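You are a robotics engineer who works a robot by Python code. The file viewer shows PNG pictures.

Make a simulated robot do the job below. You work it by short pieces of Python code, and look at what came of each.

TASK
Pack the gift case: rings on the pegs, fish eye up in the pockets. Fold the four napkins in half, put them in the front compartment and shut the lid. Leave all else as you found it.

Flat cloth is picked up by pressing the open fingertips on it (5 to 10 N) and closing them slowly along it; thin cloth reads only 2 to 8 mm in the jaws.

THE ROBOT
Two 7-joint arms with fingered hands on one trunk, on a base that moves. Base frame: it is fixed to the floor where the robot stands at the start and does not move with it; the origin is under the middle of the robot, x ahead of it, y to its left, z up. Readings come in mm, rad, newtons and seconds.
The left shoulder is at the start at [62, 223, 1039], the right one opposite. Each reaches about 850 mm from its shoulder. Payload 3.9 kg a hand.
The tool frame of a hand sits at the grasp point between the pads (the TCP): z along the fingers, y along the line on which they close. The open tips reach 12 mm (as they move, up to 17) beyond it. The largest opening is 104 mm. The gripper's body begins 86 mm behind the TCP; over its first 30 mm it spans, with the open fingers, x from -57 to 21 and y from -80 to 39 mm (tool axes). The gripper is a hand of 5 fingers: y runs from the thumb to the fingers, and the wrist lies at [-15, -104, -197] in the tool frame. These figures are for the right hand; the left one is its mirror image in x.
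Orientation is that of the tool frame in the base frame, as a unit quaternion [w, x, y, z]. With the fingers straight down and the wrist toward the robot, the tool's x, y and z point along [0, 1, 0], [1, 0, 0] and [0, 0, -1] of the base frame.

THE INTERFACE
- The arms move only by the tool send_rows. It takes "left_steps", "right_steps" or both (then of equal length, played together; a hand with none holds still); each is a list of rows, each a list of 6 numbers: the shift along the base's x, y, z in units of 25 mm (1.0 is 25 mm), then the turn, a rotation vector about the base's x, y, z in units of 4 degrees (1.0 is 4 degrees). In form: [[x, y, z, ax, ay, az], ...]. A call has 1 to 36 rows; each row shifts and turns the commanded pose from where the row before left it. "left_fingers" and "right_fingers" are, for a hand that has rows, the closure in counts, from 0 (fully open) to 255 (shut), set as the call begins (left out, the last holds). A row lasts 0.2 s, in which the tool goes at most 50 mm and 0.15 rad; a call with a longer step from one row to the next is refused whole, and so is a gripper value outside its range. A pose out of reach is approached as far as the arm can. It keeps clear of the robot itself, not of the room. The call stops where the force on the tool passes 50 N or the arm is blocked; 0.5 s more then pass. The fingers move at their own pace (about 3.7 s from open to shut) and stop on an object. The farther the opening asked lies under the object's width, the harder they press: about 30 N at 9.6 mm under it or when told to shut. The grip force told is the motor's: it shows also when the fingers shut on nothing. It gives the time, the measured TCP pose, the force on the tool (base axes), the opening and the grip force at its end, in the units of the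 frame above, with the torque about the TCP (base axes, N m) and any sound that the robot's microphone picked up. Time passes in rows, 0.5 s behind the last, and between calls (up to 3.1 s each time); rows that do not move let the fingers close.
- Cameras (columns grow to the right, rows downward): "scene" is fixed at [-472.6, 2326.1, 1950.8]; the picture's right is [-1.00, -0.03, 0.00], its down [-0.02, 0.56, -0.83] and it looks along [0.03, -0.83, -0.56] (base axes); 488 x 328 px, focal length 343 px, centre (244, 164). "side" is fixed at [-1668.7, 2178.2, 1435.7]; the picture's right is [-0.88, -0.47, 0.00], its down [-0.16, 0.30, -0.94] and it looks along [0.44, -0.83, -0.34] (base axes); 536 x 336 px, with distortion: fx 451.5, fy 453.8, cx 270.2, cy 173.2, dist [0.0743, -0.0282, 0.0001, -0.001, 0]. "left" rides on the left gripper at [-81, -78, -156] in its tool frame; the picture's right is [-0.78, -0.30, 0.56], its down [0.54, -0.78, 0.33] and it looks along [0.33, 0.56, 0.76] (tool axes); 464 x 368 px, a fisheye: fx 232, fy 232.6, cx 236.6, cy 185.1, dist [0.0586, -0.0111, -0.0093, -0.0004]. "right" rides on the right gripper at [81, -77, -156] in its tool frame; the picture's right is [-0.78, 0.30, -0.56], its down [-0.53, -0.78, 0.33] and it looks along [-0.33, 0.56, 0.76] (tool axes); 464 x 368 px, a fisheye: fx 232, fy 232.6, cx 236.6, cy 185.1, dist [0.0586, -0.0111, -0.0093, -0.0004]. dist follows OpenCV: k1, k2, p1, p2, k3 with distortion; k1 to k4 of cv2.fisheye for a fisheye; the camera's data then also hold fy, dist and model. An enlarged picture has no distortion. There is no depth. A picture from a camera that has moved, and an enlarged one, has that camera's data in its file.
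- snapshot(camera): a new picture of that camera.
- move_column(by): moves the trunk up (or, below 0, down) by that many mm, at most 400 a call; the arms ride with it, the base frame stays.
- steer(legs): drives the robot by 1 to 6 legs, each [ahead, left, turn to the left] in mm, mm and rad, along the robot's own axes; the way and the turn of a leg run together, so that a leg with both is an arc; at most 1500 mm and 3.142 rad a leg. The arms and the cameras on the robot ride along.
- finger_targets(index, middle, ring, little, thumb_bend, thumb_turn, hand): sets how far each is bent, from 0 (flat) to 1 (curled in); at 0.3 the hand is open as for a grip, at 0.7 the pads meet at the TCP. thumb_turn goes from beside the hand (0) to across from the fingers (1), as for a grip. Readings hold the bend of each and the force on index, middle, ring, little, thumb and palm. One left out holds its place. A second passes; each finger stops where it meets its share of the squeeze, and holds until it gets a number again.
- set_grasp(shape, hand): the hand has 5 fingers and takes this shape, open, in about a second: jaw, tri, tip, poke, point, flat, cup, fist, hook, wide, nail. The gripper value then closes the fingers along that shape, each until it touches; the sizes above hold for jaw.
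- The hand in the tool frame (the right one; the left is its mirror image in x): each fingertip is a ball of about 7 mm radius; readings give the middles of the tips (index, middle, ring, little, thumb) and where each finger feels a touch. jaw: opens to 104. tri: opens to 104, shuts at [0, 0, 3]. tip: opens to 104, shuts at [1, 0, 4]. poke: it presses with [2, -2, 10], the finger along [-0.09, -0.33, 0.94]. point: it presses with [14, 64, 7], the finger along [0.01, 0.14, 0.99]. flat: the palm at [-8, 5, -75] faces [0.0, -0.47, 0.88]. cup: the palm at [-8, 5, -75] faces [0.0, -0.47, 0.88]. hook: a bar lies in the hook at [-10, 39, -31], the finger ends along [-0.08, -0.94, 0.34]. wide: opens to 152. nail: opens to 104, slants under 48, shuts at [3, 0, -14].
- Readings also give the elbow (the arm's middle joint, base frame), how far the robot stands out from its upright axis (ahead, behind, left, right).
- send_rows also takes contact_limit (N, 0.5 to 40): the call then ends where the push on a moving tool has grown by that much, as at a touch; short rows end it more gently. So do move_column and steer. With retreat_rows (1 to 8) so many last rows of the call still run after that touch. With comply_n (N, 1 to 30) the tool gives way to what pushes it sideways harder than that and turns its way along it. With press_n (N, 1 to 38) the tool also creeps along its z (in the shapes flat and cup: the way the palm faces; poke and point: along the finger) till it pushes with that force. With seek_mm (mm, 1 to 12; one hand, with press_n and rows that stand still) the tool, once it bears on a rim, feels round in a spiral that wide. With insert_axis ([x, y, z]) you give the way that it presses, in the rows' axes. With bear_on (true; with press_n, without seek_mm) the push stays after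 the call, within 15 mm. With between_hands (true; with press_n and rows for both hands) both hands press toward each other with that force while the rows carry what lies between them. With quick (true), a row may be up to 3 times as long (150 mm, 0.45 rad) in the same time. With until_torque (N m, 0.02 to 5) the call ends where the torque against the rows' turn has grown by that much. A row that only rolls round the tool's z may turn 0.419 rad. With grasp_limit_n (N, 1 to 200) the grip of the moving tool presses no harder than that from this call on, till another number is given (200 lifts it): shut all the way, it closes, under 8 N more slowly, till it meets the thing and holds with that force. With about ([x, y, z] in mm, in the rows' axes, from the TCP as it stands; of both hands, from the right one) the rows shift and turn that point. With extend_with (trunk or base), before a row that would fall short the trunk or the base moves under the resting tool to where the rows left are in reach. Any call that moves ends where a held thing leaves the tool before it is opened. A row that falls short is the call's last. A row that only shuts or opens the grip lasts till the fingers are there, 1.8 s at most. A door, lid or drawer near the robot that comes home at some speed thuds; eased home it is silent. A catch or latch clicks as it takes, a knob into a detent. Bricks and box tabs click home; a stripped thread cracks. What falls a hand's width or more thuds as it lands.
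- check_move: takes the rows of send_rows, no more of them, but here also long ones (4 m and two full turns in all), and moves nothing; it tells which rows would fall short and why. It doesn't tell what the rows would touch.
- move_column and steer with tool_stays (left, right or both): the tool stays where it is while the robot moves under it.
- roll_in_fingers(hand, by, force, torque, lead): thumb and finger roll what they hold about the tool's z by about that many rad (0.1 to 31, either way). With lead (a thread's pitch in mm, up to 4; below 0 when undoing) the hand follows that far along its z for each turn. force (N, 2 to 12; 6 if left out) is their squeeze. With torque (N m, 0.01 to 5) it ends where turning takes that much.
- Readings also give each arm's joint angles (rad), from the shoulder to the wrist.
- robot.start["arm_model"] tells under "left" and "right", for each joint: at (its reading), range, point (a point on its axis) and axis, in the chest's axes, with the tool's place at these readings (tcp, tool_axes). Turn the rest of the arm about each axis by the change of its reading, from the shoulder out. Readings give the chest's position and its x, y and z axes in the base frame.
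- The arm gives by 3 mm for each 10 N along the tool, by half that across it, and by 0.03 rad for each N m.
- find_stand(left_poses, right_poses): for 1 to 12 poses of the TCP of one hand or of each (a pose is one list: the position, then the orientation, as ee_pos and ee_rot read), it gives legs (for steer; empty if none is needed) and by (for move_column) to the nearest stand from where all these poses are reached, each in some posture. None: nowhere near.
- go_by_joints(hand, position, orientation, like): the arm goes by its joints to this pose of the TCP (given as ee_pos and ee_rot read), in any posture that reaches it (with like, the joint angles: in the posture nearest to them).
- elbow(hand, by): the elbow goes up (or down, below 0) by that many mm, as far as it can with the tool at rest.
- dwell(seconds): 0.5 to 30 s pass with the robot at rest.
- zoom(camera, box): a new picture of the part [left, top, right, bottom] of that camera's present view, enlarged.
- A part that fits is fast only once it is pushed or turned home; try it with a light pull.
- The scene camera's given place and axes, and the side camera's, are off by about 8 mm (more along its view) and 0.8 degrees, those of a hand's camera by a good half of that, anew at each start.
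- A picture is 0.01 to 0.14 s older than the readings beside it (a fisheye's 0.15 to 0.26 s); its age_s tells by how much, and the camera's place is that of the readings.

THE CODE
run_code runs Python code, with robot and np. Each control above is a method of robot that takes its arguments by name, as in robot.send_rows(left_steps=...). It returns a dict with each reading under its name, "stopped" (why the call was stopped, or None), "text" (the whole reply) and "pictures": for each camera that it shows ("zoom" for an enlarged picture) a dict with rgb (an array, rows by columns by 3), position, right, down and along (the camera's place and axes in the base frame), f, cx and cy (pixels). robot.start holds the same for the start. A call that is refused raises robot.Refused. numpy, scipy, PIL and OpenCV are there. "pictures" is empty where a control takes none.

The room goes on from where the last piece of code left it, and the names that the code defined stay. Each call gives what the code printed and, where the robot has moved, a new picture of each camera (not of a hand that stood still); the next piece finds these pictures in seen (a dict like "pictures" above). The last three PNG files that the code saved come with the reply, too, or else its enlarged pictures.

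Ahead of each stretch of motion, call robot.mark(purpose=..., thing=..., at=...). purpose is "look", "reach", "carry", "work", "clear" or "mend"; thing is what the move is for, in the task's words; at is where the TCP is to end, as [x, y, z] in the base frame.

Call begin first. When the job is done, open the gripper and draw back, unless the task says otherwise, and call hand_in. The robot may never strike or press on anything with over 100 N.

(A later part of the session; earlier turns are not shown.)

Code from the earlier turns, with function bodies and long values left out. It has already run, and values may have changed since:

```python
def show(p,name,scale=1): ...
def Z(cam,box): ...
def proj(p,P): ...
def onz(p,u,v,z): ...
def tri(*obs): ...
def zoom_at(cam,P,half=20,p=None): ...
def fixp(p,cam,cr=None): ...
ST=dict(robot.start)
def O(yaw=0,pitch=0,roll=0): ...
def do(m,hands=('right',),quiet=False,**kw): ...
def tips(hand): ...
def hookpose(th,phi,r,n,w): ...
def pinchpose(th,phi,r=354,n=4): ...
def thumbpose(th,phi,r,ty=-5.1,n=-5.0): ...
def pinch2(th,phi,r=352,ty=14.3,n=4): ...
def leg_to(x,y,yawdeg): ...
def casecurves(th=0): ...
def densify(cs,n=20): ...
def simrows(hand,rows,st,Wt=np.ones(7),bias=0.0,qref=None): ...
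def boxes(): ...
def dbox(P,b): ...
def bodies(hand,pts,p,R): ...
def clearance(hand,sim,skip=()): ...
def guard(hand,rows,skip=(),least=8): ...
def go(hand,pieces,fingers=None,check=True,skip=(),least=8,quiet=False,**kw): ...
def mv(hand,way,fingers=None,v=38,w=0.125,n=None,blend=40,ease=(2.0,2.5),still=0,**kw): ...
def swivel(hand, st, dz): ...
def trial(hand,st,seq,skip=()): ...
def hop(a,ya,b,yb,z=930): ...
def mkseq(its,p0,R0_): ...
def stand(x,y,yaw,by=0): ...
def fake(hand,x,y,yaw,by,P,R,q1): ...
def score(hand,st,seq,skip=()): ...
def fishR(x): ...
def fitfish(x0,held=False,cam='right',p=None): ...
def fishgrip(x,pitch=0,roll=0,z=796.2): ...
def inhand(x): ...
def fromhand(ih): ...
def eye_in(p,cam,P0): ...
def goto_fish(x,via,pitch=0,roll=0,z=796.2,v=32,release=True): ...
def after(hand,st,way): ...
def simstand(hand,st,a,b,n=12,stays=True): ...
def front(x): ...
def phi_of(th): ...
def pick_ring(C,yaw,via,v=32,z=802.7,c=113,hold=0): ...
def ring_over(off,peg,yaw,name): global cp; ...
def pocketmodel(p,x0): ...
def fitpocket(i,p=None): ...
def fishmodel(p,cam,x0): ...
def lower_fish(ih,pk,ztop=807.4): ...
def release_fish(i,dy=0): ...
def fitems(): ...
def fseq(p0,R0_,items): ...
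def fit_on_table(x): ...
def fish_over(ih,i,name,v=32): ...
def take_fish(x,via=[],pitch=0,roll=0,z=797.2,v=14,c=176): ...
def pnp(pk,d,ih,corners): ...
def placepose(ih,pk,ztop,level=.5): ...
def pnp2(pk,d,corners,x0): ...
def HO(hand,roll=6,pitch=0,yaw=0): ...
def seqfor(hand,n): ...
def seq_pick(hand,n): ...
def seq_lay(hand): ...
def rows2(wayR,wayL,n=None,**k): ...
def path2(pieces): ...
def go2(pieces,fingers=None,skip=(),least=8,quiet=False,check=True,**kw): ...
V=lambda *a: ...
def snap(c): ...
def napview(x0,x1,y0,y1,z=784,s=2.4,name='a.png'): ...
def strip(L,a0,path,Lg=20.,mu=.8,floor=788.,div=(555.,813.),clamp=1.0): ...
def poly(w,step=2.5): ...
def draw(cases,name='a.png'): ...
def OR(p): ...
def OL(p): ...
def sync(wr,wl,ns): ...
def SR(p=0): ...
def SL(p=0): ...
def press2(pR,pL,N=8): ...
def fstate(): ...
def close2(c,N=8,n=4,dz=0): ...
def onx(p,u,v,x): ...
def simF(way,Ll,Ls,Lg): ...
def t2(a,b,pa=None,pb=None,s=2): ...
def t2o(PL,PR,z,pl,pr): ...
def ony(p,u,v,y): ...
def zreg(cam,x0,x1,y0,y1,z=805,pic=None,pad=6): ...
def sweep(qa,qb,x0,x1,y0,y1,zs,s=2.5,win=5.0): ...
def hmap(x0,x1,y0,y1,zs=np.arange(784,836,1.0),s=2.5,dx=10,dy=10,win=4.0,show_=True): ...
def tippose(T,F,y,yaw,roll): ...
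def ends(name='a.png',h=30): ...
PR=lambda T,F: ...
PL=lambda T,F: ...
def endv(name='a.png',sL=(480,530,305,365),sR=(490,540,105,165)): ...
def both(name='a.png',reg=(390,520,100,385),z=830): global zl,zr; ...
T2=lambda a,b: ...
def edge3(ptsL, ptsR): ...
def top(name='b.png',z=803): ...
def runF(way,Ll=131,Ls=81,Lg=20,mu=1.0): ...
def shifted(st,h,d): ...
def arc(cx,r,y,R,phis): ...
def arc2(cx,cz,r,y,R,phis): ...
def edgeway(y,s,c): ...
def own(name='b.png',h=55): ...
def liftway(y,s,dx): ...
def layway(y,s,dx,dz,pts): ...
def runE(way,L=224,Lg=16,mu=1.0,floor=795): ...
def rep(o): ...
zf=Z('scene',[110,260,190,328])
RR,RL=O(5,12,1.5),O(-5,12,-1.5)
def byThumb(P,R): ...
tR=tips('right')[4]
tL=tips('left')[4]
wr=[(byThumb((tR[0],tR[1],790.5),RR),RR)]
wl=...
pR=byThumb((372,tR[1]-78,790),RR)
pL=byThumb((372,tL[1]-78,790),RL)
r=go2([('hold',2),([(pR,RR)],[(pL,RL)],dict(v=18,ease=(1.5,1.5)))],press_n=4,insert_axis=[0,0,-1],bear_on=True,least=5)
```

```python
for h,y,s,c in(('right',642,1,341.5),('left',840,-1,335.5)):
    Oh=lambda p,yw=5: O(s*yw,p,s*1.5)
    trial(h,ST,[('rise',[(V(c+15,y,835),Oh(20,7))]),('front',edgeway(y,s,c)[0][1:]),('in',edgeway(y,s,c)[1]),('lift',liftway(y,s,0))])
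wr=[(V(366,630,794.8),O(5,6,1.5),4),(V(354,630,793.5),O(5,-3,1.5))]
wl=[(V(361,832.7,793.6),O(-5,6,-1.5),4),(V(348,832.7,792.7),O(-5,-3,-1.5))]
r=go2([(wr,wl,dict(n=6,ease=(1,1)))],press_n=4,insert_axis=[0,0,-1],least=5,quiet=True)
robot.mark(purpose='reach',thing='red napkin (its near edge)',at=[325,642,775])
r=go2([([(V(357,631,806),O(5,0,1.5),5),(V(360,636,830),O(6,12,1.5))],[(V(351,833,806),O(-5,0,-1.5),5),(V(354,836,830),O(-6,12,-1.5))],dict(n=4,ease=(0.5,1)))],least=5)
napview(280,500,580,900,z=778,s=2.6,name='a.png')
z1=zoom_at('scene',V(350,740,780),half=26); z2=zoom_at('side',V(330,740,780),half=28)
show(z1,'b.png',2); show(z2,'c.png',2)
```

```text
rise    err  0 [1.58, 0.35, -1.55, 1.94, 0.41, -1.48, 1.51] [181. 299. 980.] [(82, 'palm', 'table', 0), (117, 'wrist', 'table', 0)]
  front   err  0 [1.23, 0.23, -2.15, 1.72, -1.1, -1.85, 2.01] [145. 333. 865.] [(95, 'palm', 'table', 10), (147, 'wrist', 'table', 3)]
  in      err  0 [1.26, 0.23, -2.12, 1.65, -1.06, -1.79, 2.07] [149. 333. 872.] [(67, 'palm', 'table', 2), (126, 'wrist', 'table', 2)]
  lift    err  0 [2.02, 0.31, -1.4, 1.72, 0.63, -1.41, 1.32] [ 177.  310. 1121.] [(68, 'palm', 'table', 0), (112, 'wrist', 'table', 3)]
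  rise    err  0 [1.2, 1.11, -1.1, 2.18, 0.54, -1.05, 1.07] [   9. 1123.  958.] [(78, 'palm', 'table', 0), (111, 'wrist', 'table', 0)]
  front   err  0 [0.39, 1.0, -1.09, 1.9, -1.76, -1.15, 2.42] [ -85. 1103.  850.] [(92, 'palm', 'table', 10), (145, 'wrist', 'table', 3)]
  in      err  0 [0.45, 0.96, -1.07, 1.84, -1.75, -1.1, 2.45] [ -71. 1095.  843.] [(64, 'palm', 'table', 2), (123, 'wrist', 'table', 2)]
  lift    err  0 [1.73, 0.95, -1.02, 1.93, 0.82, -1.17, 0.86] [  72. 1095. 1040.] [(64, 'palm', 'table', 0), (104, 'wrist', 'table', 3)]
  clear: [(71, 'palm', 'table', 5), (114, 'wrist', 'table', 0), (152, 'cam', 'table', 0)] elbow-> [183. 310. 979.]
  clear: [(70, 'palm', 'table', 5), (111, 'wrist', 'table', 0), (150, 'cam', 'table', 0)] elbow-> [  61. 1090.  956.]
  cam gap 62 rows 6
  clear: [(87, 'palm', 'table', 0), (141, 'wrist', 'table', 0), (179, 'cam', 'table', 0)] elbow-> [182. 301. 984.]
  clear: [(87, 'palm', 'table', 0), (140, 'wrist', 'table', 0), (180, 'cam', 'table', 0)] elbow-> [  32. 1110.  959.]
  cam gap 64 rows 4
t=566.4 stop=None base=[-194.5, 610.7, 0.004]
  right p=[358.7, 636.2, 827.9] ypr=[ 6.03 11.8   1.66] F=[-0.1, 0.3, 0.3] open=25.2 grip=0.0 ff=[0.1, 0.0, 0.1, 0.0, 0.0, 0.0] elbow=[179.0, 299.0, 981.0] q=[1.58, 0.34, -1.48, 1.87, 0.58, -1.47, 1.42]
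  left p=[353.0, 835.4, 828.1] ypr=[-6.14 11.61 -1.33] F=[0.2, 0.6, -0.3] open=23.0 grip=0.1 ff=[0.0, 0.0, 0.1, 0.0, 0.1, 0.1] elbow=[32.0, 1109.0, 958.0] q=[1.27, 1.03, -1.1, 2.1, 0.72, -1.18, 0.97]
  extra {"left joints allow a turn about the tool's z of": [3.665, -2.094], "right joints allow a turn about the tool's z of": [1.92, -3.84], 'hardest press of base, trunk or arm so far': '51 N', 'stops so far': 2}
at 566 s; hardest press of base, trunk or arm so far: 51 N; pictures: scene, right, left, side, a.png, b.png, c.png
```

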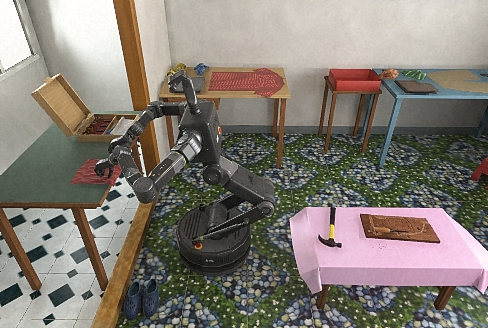

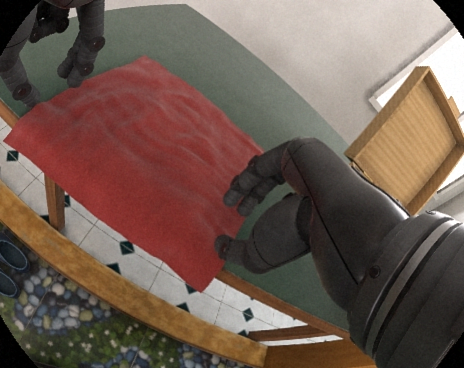

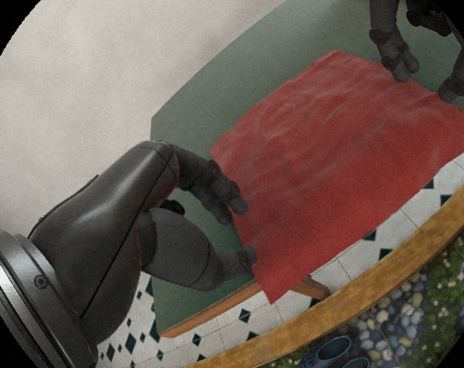

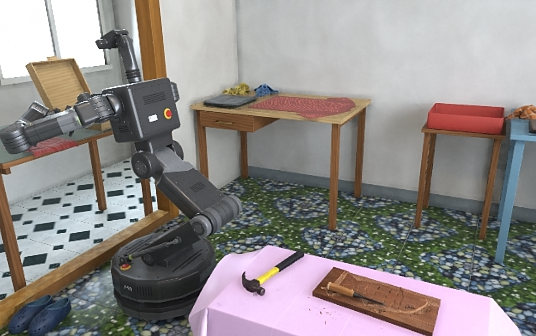

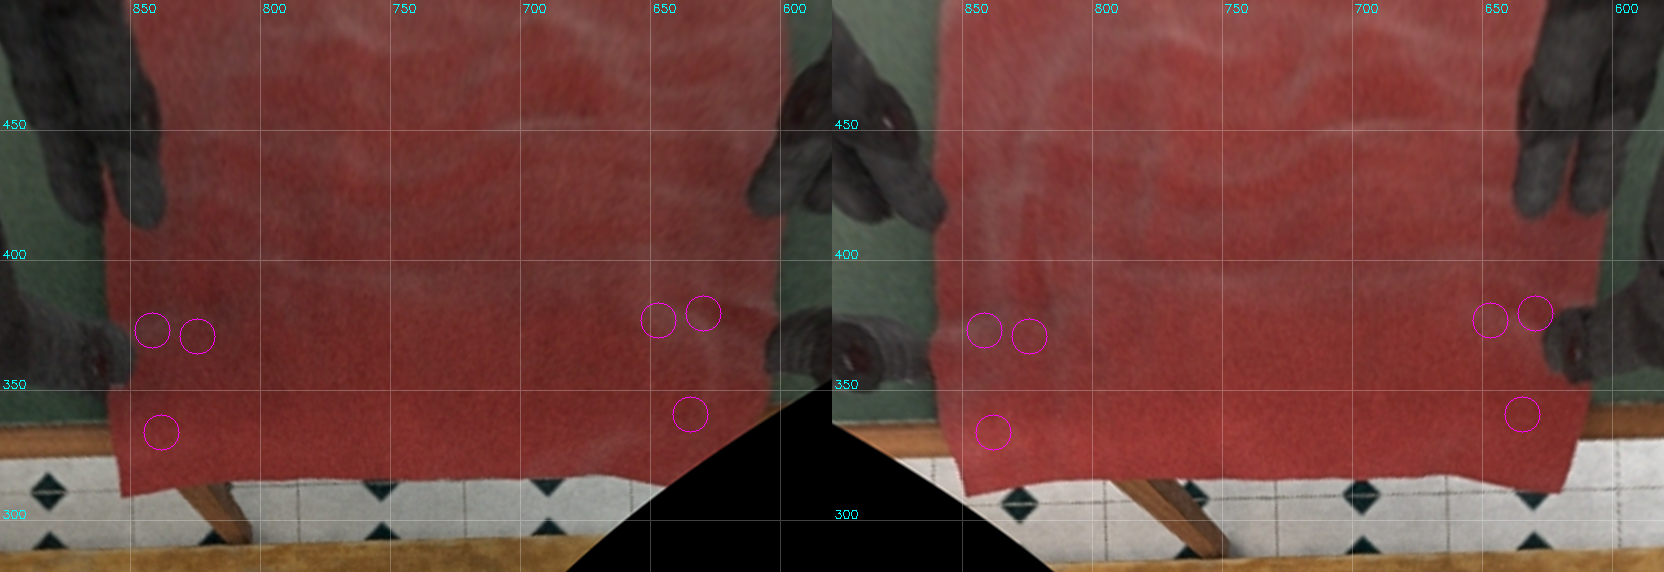

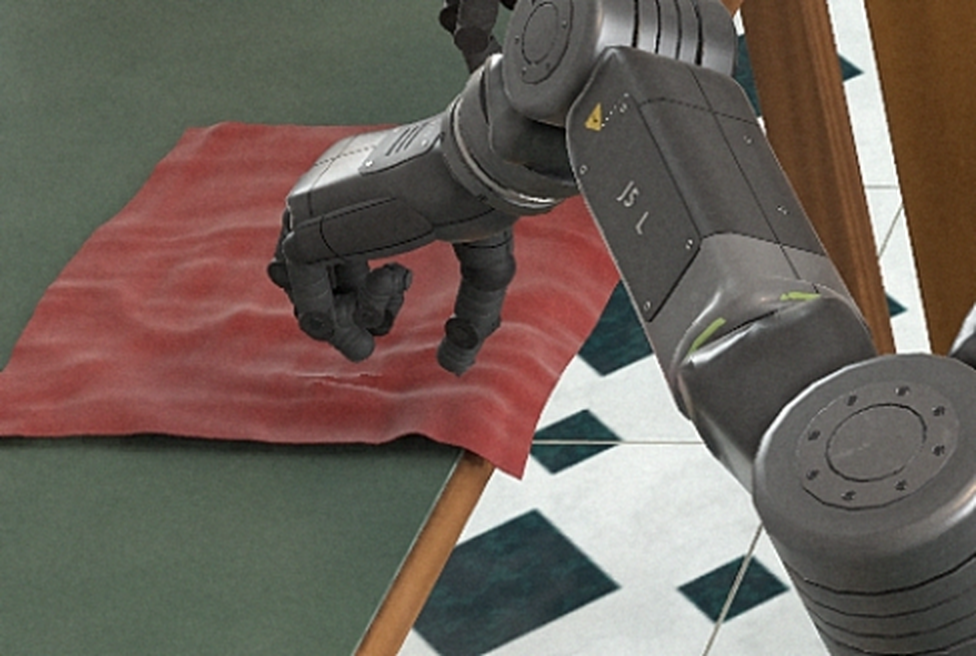

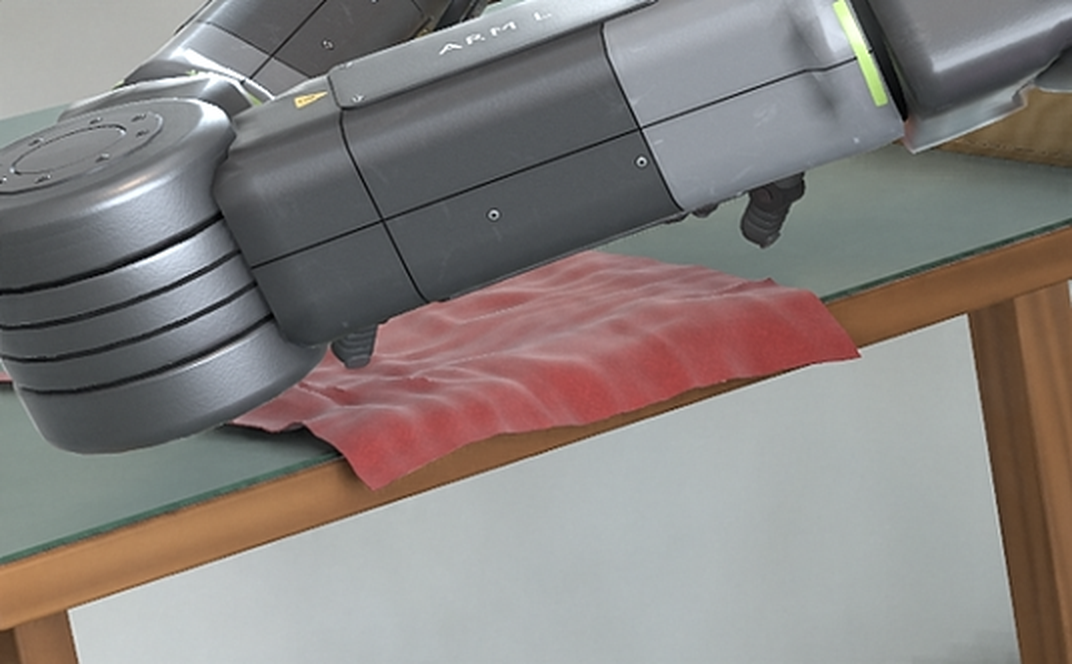

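```python
q1,q2=fixp(z1,'scene'),fixp(z2,'side'); pl=snap('left'); pr=snap('right'); ql,qr=fixp(pl,'left'),fixp(pr,'right')
print('left',tri((q1,521/2,479/2),(q2,375/2,490/2)),tri((ql,*proj(ql,V(308.5,853.5,778))),(q2,375/2,490/2)))
print('right',tri((qr,*proj(qr,V(310.5,620,778))),(q2,860/2,357/2)))
for x in (313,320): print([onx(q2,u/2,v/2,x).round() for u,v in((375,490),(440,457),(500,434),(600,422),(700,388),(790,370),(860,357))])
print('table edge',[onz(q2,u/2,v/2,780).round(1) for u,v in((100,525),(330,457),(840,296))])
```

```text
left (array([311.33, 858.47, 766.35]), [0.5, 0.5]) (array([311.93, 858.18, 766.76]), [0.5, 0.5])
right (array([319.43, 611.17, 755.55]), [0.6, 0.6])
[array([313., 857., 766.]), array([313., 826., 771.]), array([313., 797., 773.]), array([313., 750., 765.]), array([313., 700., 766.]), array([313., 654., 762.]), array([313., 617., 758.])]
[array([320., 852., 764.]), array([320., 821., 769.]), array([320., 792., 771.]), array([320., 745., 763.]), array([320., 695., 764.]), array([320., 648., 759.]), array([320., 612., 755.])]
table edge [array([330.3, 962.1, 780. ]), array([327.8, 863.7, 780. ]), array([335.1, 604.9, 780. ])]
at 566 s; hardest press of base, trunk or arm so far: 51 N; pictures: none, as the robot has not moved
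```

```python
def edgeway2(y,s,x,z):
    Oh=lambda p,yw: O(s*yw,p,s*1.5)
    return [(V(x+8,y,838),Oh(38,8),25),(V(x-36,y,z+24),Oh(72,9),18),(V(x-30,y,z),Oh(80,9),12)],[(V(x,y,z),Oh(80,9))]
a1,a2=edgeway2(636,1,328.5,771.5); b1,b2=edgeway2(834,-1,321,776)
r=go2([(a1,b1,dict(v=30,w=0.125,ease=(1.5,0))),(a2,b2,dict(n=4,ease=(0,2.5)))],fingers=152,least=5)
print(tips('right')[[0,1,4]],tips('left')[[0,1,4]])
o=own('a.png',60)
z1=zoom_at('scene',V(330,740,780),half=24); show(z1,'b.png',2)
```

```text
clear: [(64, 'palm', 'table', 14), (123, 'wrist', 'table', 14), (152, 'elbow', 'table', 14)] elbow-> [146. 329. 867.]
  clear: [(63, 'palm', 'table', 14), (122, 'wrist', 'table', 14), (170, 'fore', 'table', 14)] elbow-> [ -69. 1090.  837.]
  cam gap 72 rows 15
t=569.7 stop=None base=[-194.5, 610.7, 0.004]
  right p=[327.7, 636.6, 771.5] ypr=[10.83 80.14 -0.52] F=[-0.7, -0.4, -1.0] open=42.2 grip=0.0 ff=[0.0, 0.1, 0.0, 0.0, 0.1, 0.0] elbow=[120.0, 313.0, 841.0] q=[1.12, 0.3, -1.94, 1.64, -1.2, -1.66, 2.0]
  left p=[321.1, 834.1, 776.4] ypr=[-6.97 79.95 -3.69] F=[0.1, 0.6, -0.1] open=39.0 grip=0.1 ff=[0.0, 0.1, 0.1, 0.0, 0.0, 0.0] elbow=[-66.0, 1091.0, 842.0] q=[0.48, 0.94, -1.1, 1.84, -1.71, -1.12, 2.42]
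  extra {"left joints allow a turn about the tool's z of": [4.363, -3.491], "right joints allow a turn about the tool's z of": [1.92, -3.142], 'hardest press of base, trunk or arm so far': '51 N', 'stops so far': 2}
[[335.04 646.01 799.37]
 [337.91 629.66 798.2 ]
 [326.13 636.57 742.74]] [[327.9  823.26 802.6 ]
 [331.8  841.45 802.3 ]
 [319.37 834.11 748.98]]
at 570 s; hardest press of base, trunk or arm so far: 51 N; pictures: scene, right, left, side, a.png, b.png
```

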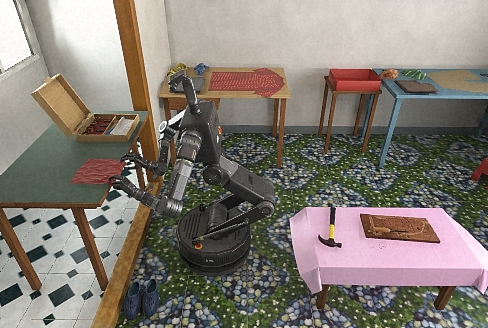

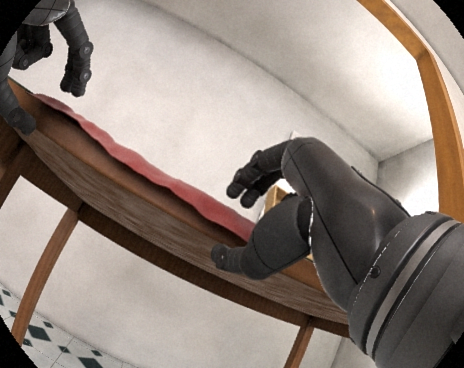

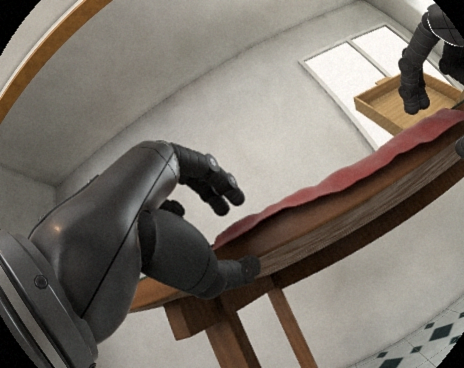

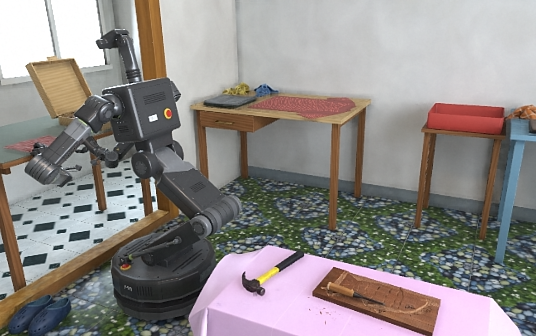

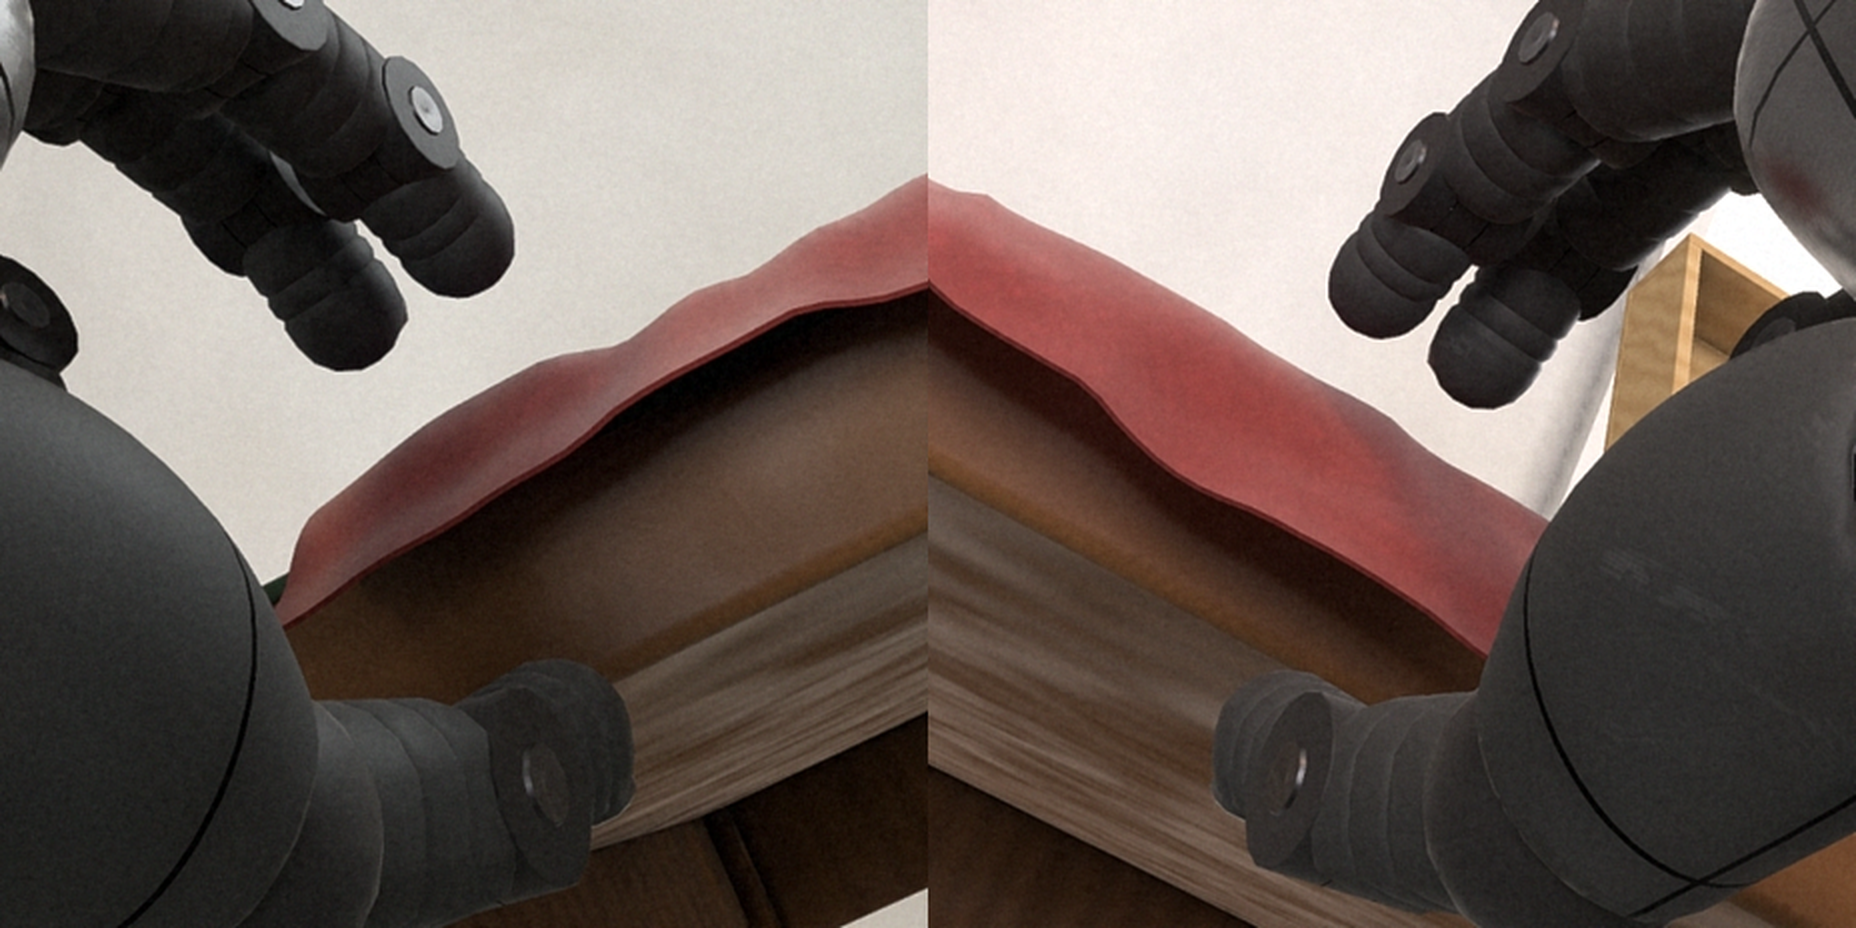

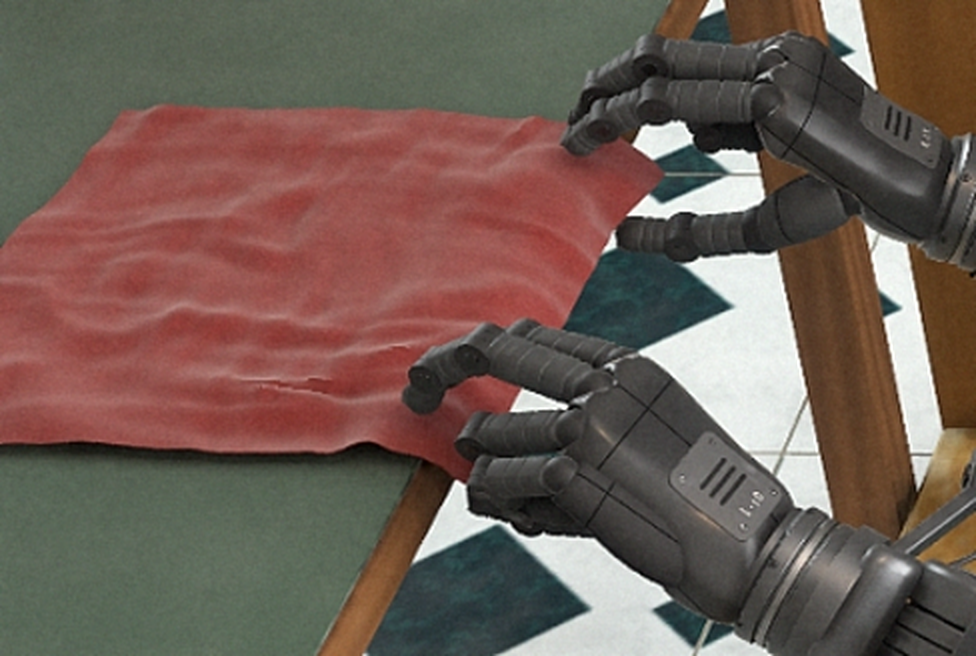

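```python
pcs=[([(V(328.5,636.5,777),O(9,80,1.5))],[(V(321.5,834,779),O(-9,80,-1.5))],dict(n=2,ease=(0,0))),
     ([(V(325,636.5,784),O(9,80,1.5))],[(V(319,834,784),O(-9,80,-1.5))],dict(n=4,ease=(0,1))),('hold',4)]
try: r=go2(pcs,fingers=255,least=5)
except RuntimeError as ex: print(ex)
fstate(); o=own('a.png',45)
```

```text
clear: [(65, 'palm', 'table', 0), (123, 'wrist', 'table', 1), (166, 'elbow', 'table', 8)] elbow-> [124. 310. 845.]
  clear: [(63, 'palm', 'table', 0), (121, 'wrist', 'table', 1), (169, 'fore', 'table', 1)] elbow-> [ -66. 1094.  845.]
  cam gap 100 rows 10
t=572.2 stop=None base=[-194.5, 610.7, 0.004]
  right p=[325.2, 636.9, 784.2] ypr=[ 8.37 80.06  2.41] F=[-0.5, 1.2, -0.8] open=0.0 grip=11.9 ff=[0.0, 0.0, 0.1, 0.1, 0.0, 0.0] elbow=[122.0, 308.0, 845.0] q=[1.13, 0.31, -1.93, 1.68, -1.2, -1.65, 1.98]
  left p=[319.4, 833.7, 783.5] ypr=[-8.97 79.88 -1.17] F=[0.3, -1.7, 0.5] open=0.0 grip=12.0 ff=[0.0, 0.1, 0.1, 0.0, 0.0, 0.1] elbow=[-67.1, 1093.0, 844.0] q=[0.48, 0.96, -1.1, 1.87, -1.7, -1.11, 2.38]
  extra {'left_mean force': [0.35, -0.61, 0.3], 'right_mean force': [-0.61, 0.3, -0.9], "left joints allow a turn about the tool's z of": [4.363, -3.491], "right joints allow a turn about the tool's z of": [2.094, -2.967], 'hardest press of base, trunk or arm so far': '51 N', 'stops so far': 2}
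  right p [325.2, 636.9, 784.2] F [-0.5, 1.2, -0.8] meanF [-0.61, 0.3, -0.9] open 0.0 grip 11.9 tips [[10.6, 0.1, 4.3], [-10.2, 0.7, 3.6], [0.1, -8.3, 4.0]]
  left p [319.4, 833.7, 783.5] F [0.3, -1.7, 0.5] meanF [0.35, -0.61, 0.3] open 0.0 grip 12.0 tips [[-7.2, 2.0, 4.0], [8.8, 4.6, 5.0], [0.7, -5.0, 4.3]]
at 572 s; hardest press of base, trunk or arm so far: 51 N; pictures: scene, right, left, side, a.png
```

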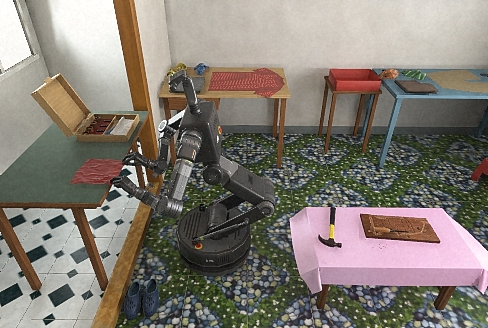

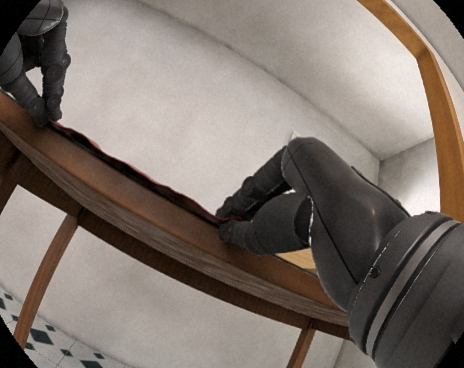

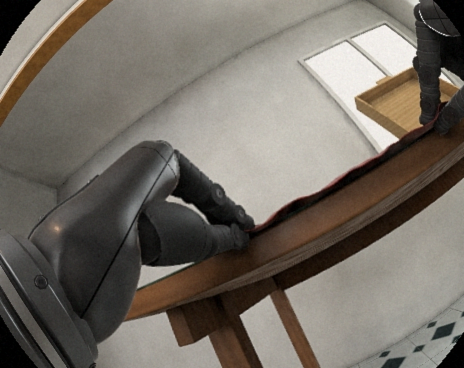

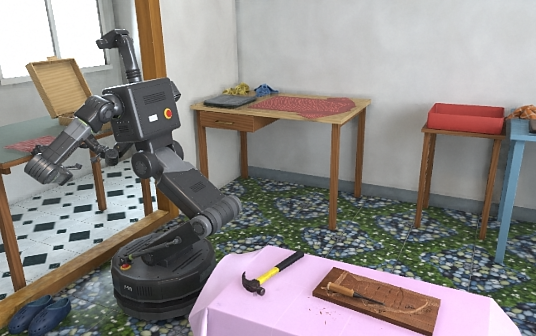

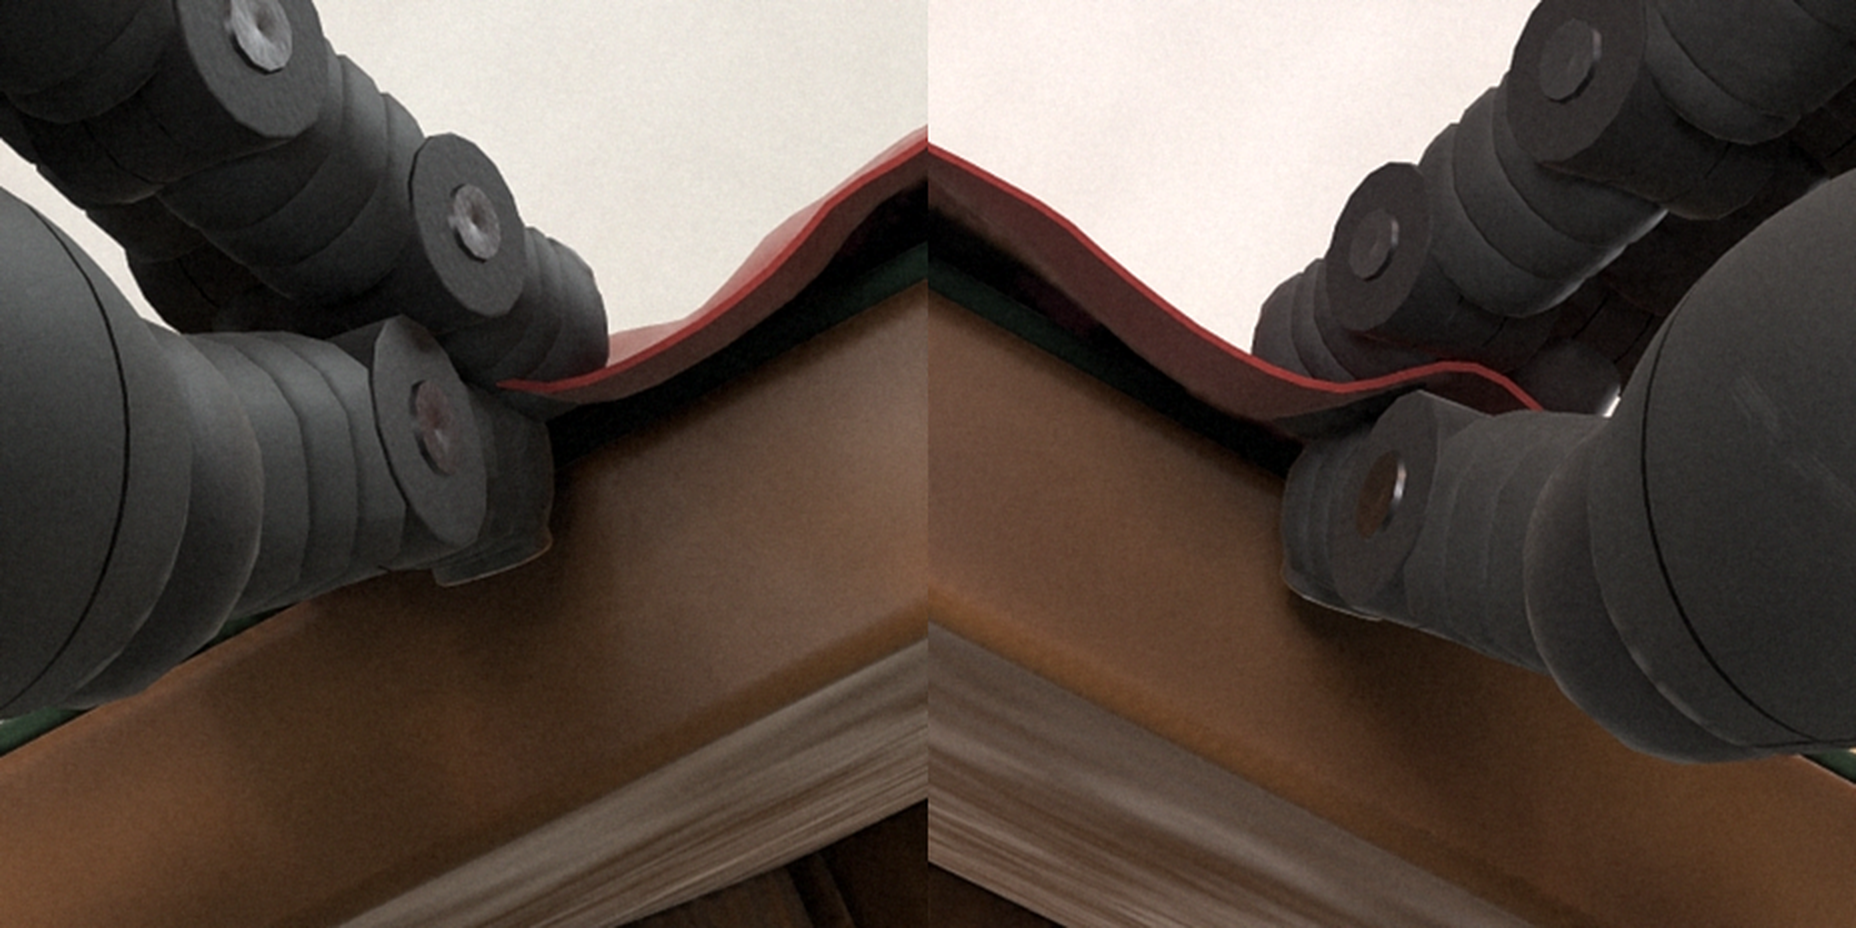

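```python
import time
own('a.png'); show(snap('scene'),'b.png',2); show(snap('side'),'c.png',2)
fstate()
```

```text
  right p [325.2, 636.9, 784.2] F [-0.5, 1.2, -0.8] meanF [-0.61, 0.3, -0.9] open 0.0 grip 11.9 tips [[10.6, 0.1, 4.3], [-10.2, 0.7, 3.6], [0.1, -8.3, 4.0]]
  left p [319.4, 833.7, 783.5] F [0.3, -1.7, 0.5] meanF [0.35, -0.61, 0.3] open 0.0 grip 12.0 tips [[-7.2, 2.0, 4.0], [8.8, 4.6, 5.0], [0.7, -5.0, 4.3]]
at 572 s; hardest press of base, trunk or arm so far: 51 N; pictures: a.png, b.png, c.png
```

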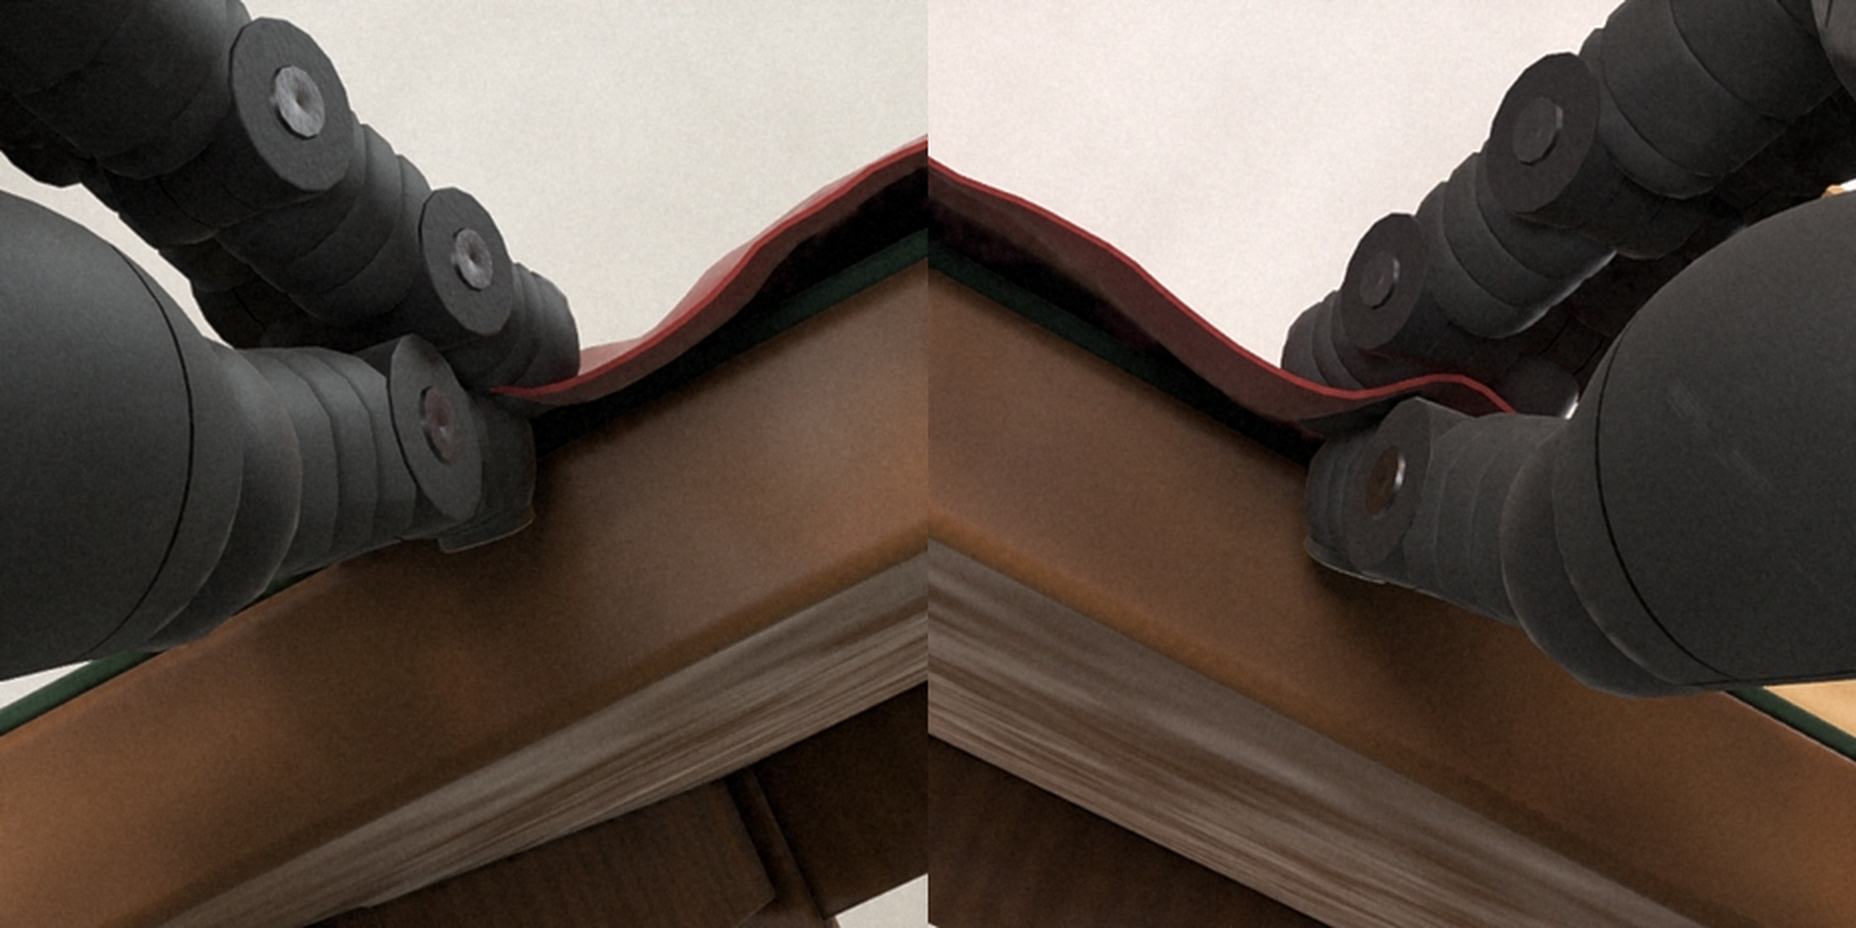

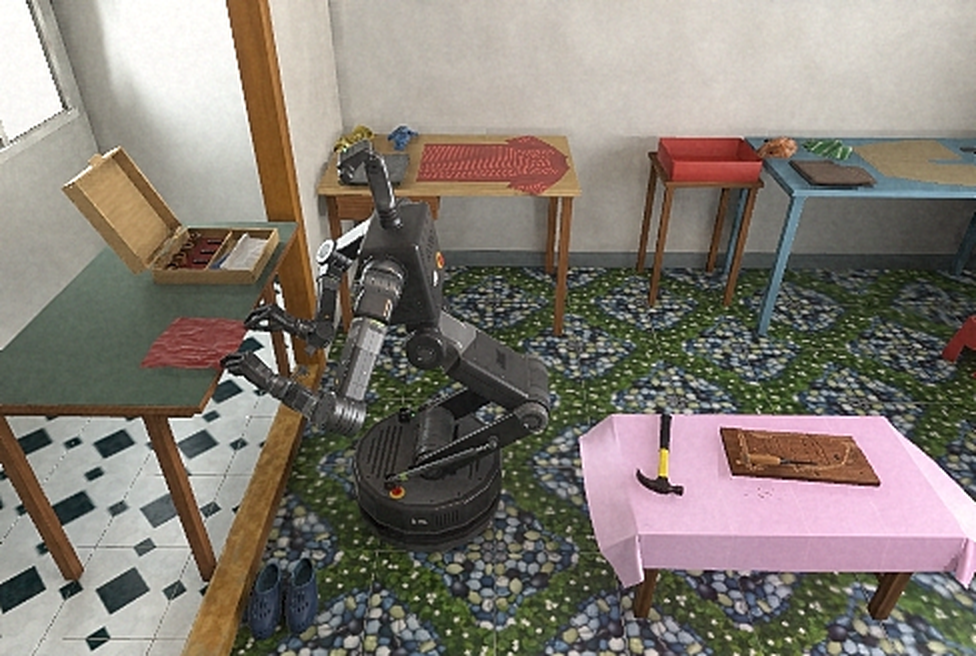

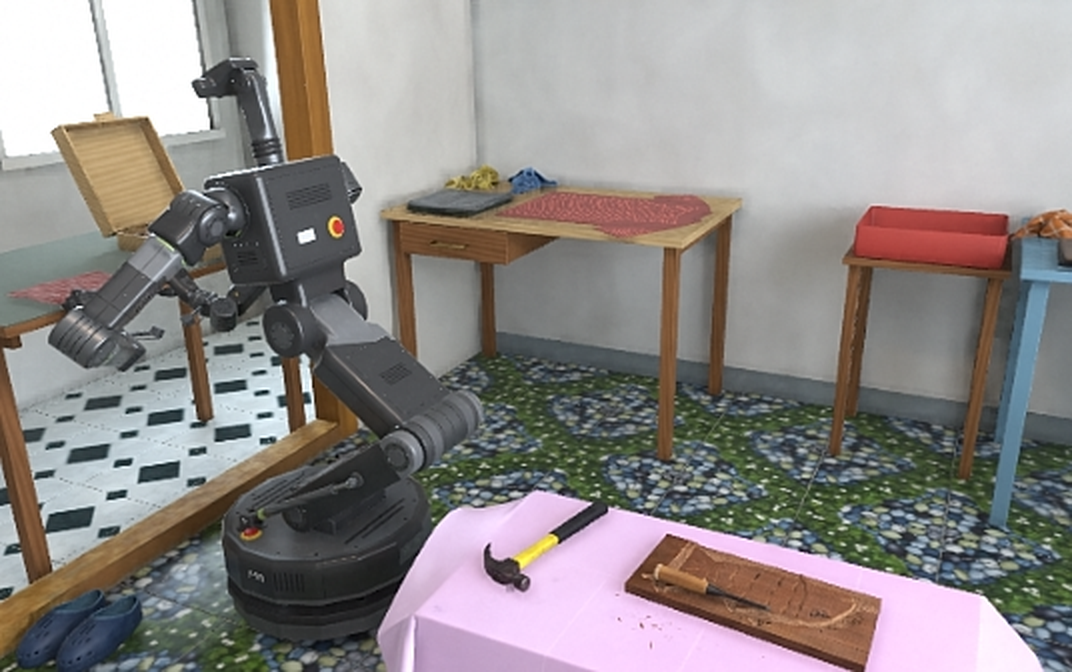

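```python
def liftway2(y,s,dx):
    Oh=lambda p,yw: O(s*yw,p,s*1.5)
    return [(V(327+dx,y,812),Oh(78,9.5),15),(V(385+dx,y,900),Oh(60,8),40),(V(440+dx,y,975),Oh(48,7),40),(V(425+dx,y,1090),Oh(36,6))]
robot.mark(purpose='carry',thing='red napkin',at=[425,637,1090])
try:
    go2([(liftway2(637,1,0),liftway2(833.7,-1,-6),dict(v=28,ease=(2,2)))],least=5)
except Exception as e: print('ERR',e)
fstate()
own('a.png')
show(zoom_at('scene',V(425,735,960),50),'b.png',1.5)
```

```text
clear: [(72, 'palm', 'table', 0), (114, 'wrist', 'table', 3), (160, 'fore', 'table', 3)] elbow-> [ 186.  316. 1080.]
  clear: [(69, 'palm', 'table', 0), (112, 'wrist', 'table', 3), (156, 'fore', 'table', 3)] elbow-> [  72. 1093. 1041.]
  cam gap 77 rows 15
t=575.8 stop=None base=[-194.5, 610.7, 0.004]
  right p=[425.3, 637.9, 1090.3] ypr=[ 5.98 36.14  1.55] F=[-0.6, 2.6, 0.0] open=0.0 grip=12.5 ff=[0.0, 0.0, 0.0, 0.0, 0.1, 0.0] elbow=[185.0, 315.0, 1082.0] q=[1.88, 0.29, -1.23, 1.73, 0.53, -1.49, 1.2]
  left p=[418.7, 834.5, 1090.8] ypr=[-6.17 36.25 -1.74] F=[0.6, -2.1, -0.3] open=0.0 grip=11.6 ff=[0.0, 0.0, 0.0, 0.0, 0.0, 0.0] elbow=[69.0, 1094.0, 1044.0] q=[1.74, 0.96, -1.03, 1.96, 0.81, -1.18, 0.88]
  extra {"left joints allow a turn about the tool's z of": [3.491, -2.269], "right joints allow a turn about the tool's z of": [2.094, -2.793], 'hardest press of base, trunk or arm so far': '51 N', 'stops so far': 2}
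  right p [425.3, 637.9, 1090.3] F [-0.6, 2.6, 0.0] meanF [-0.61, 0.3, -0.9] open 0.0 grip 12.5 tips [[9.7, 1.3, 3.3], [-10.0, -0.7, 5.6], [0.8, -7.6, 3.9]]
  left p [418.7, 834.5, 1090.8] F [0.6, -2.1, -0.3] meanF [0.35, -0.61, 0.3] open 0.0 grip 11.6 tips [[-9.6, 1.4, 4.2], [8.9, 6.0, 4.6], [1.9, -4.3, 4.6]]
at 577 s; hardest press of base, trunk or arm so far: 51 N; pictures: scene, right, left, side, a.png, b.png
```

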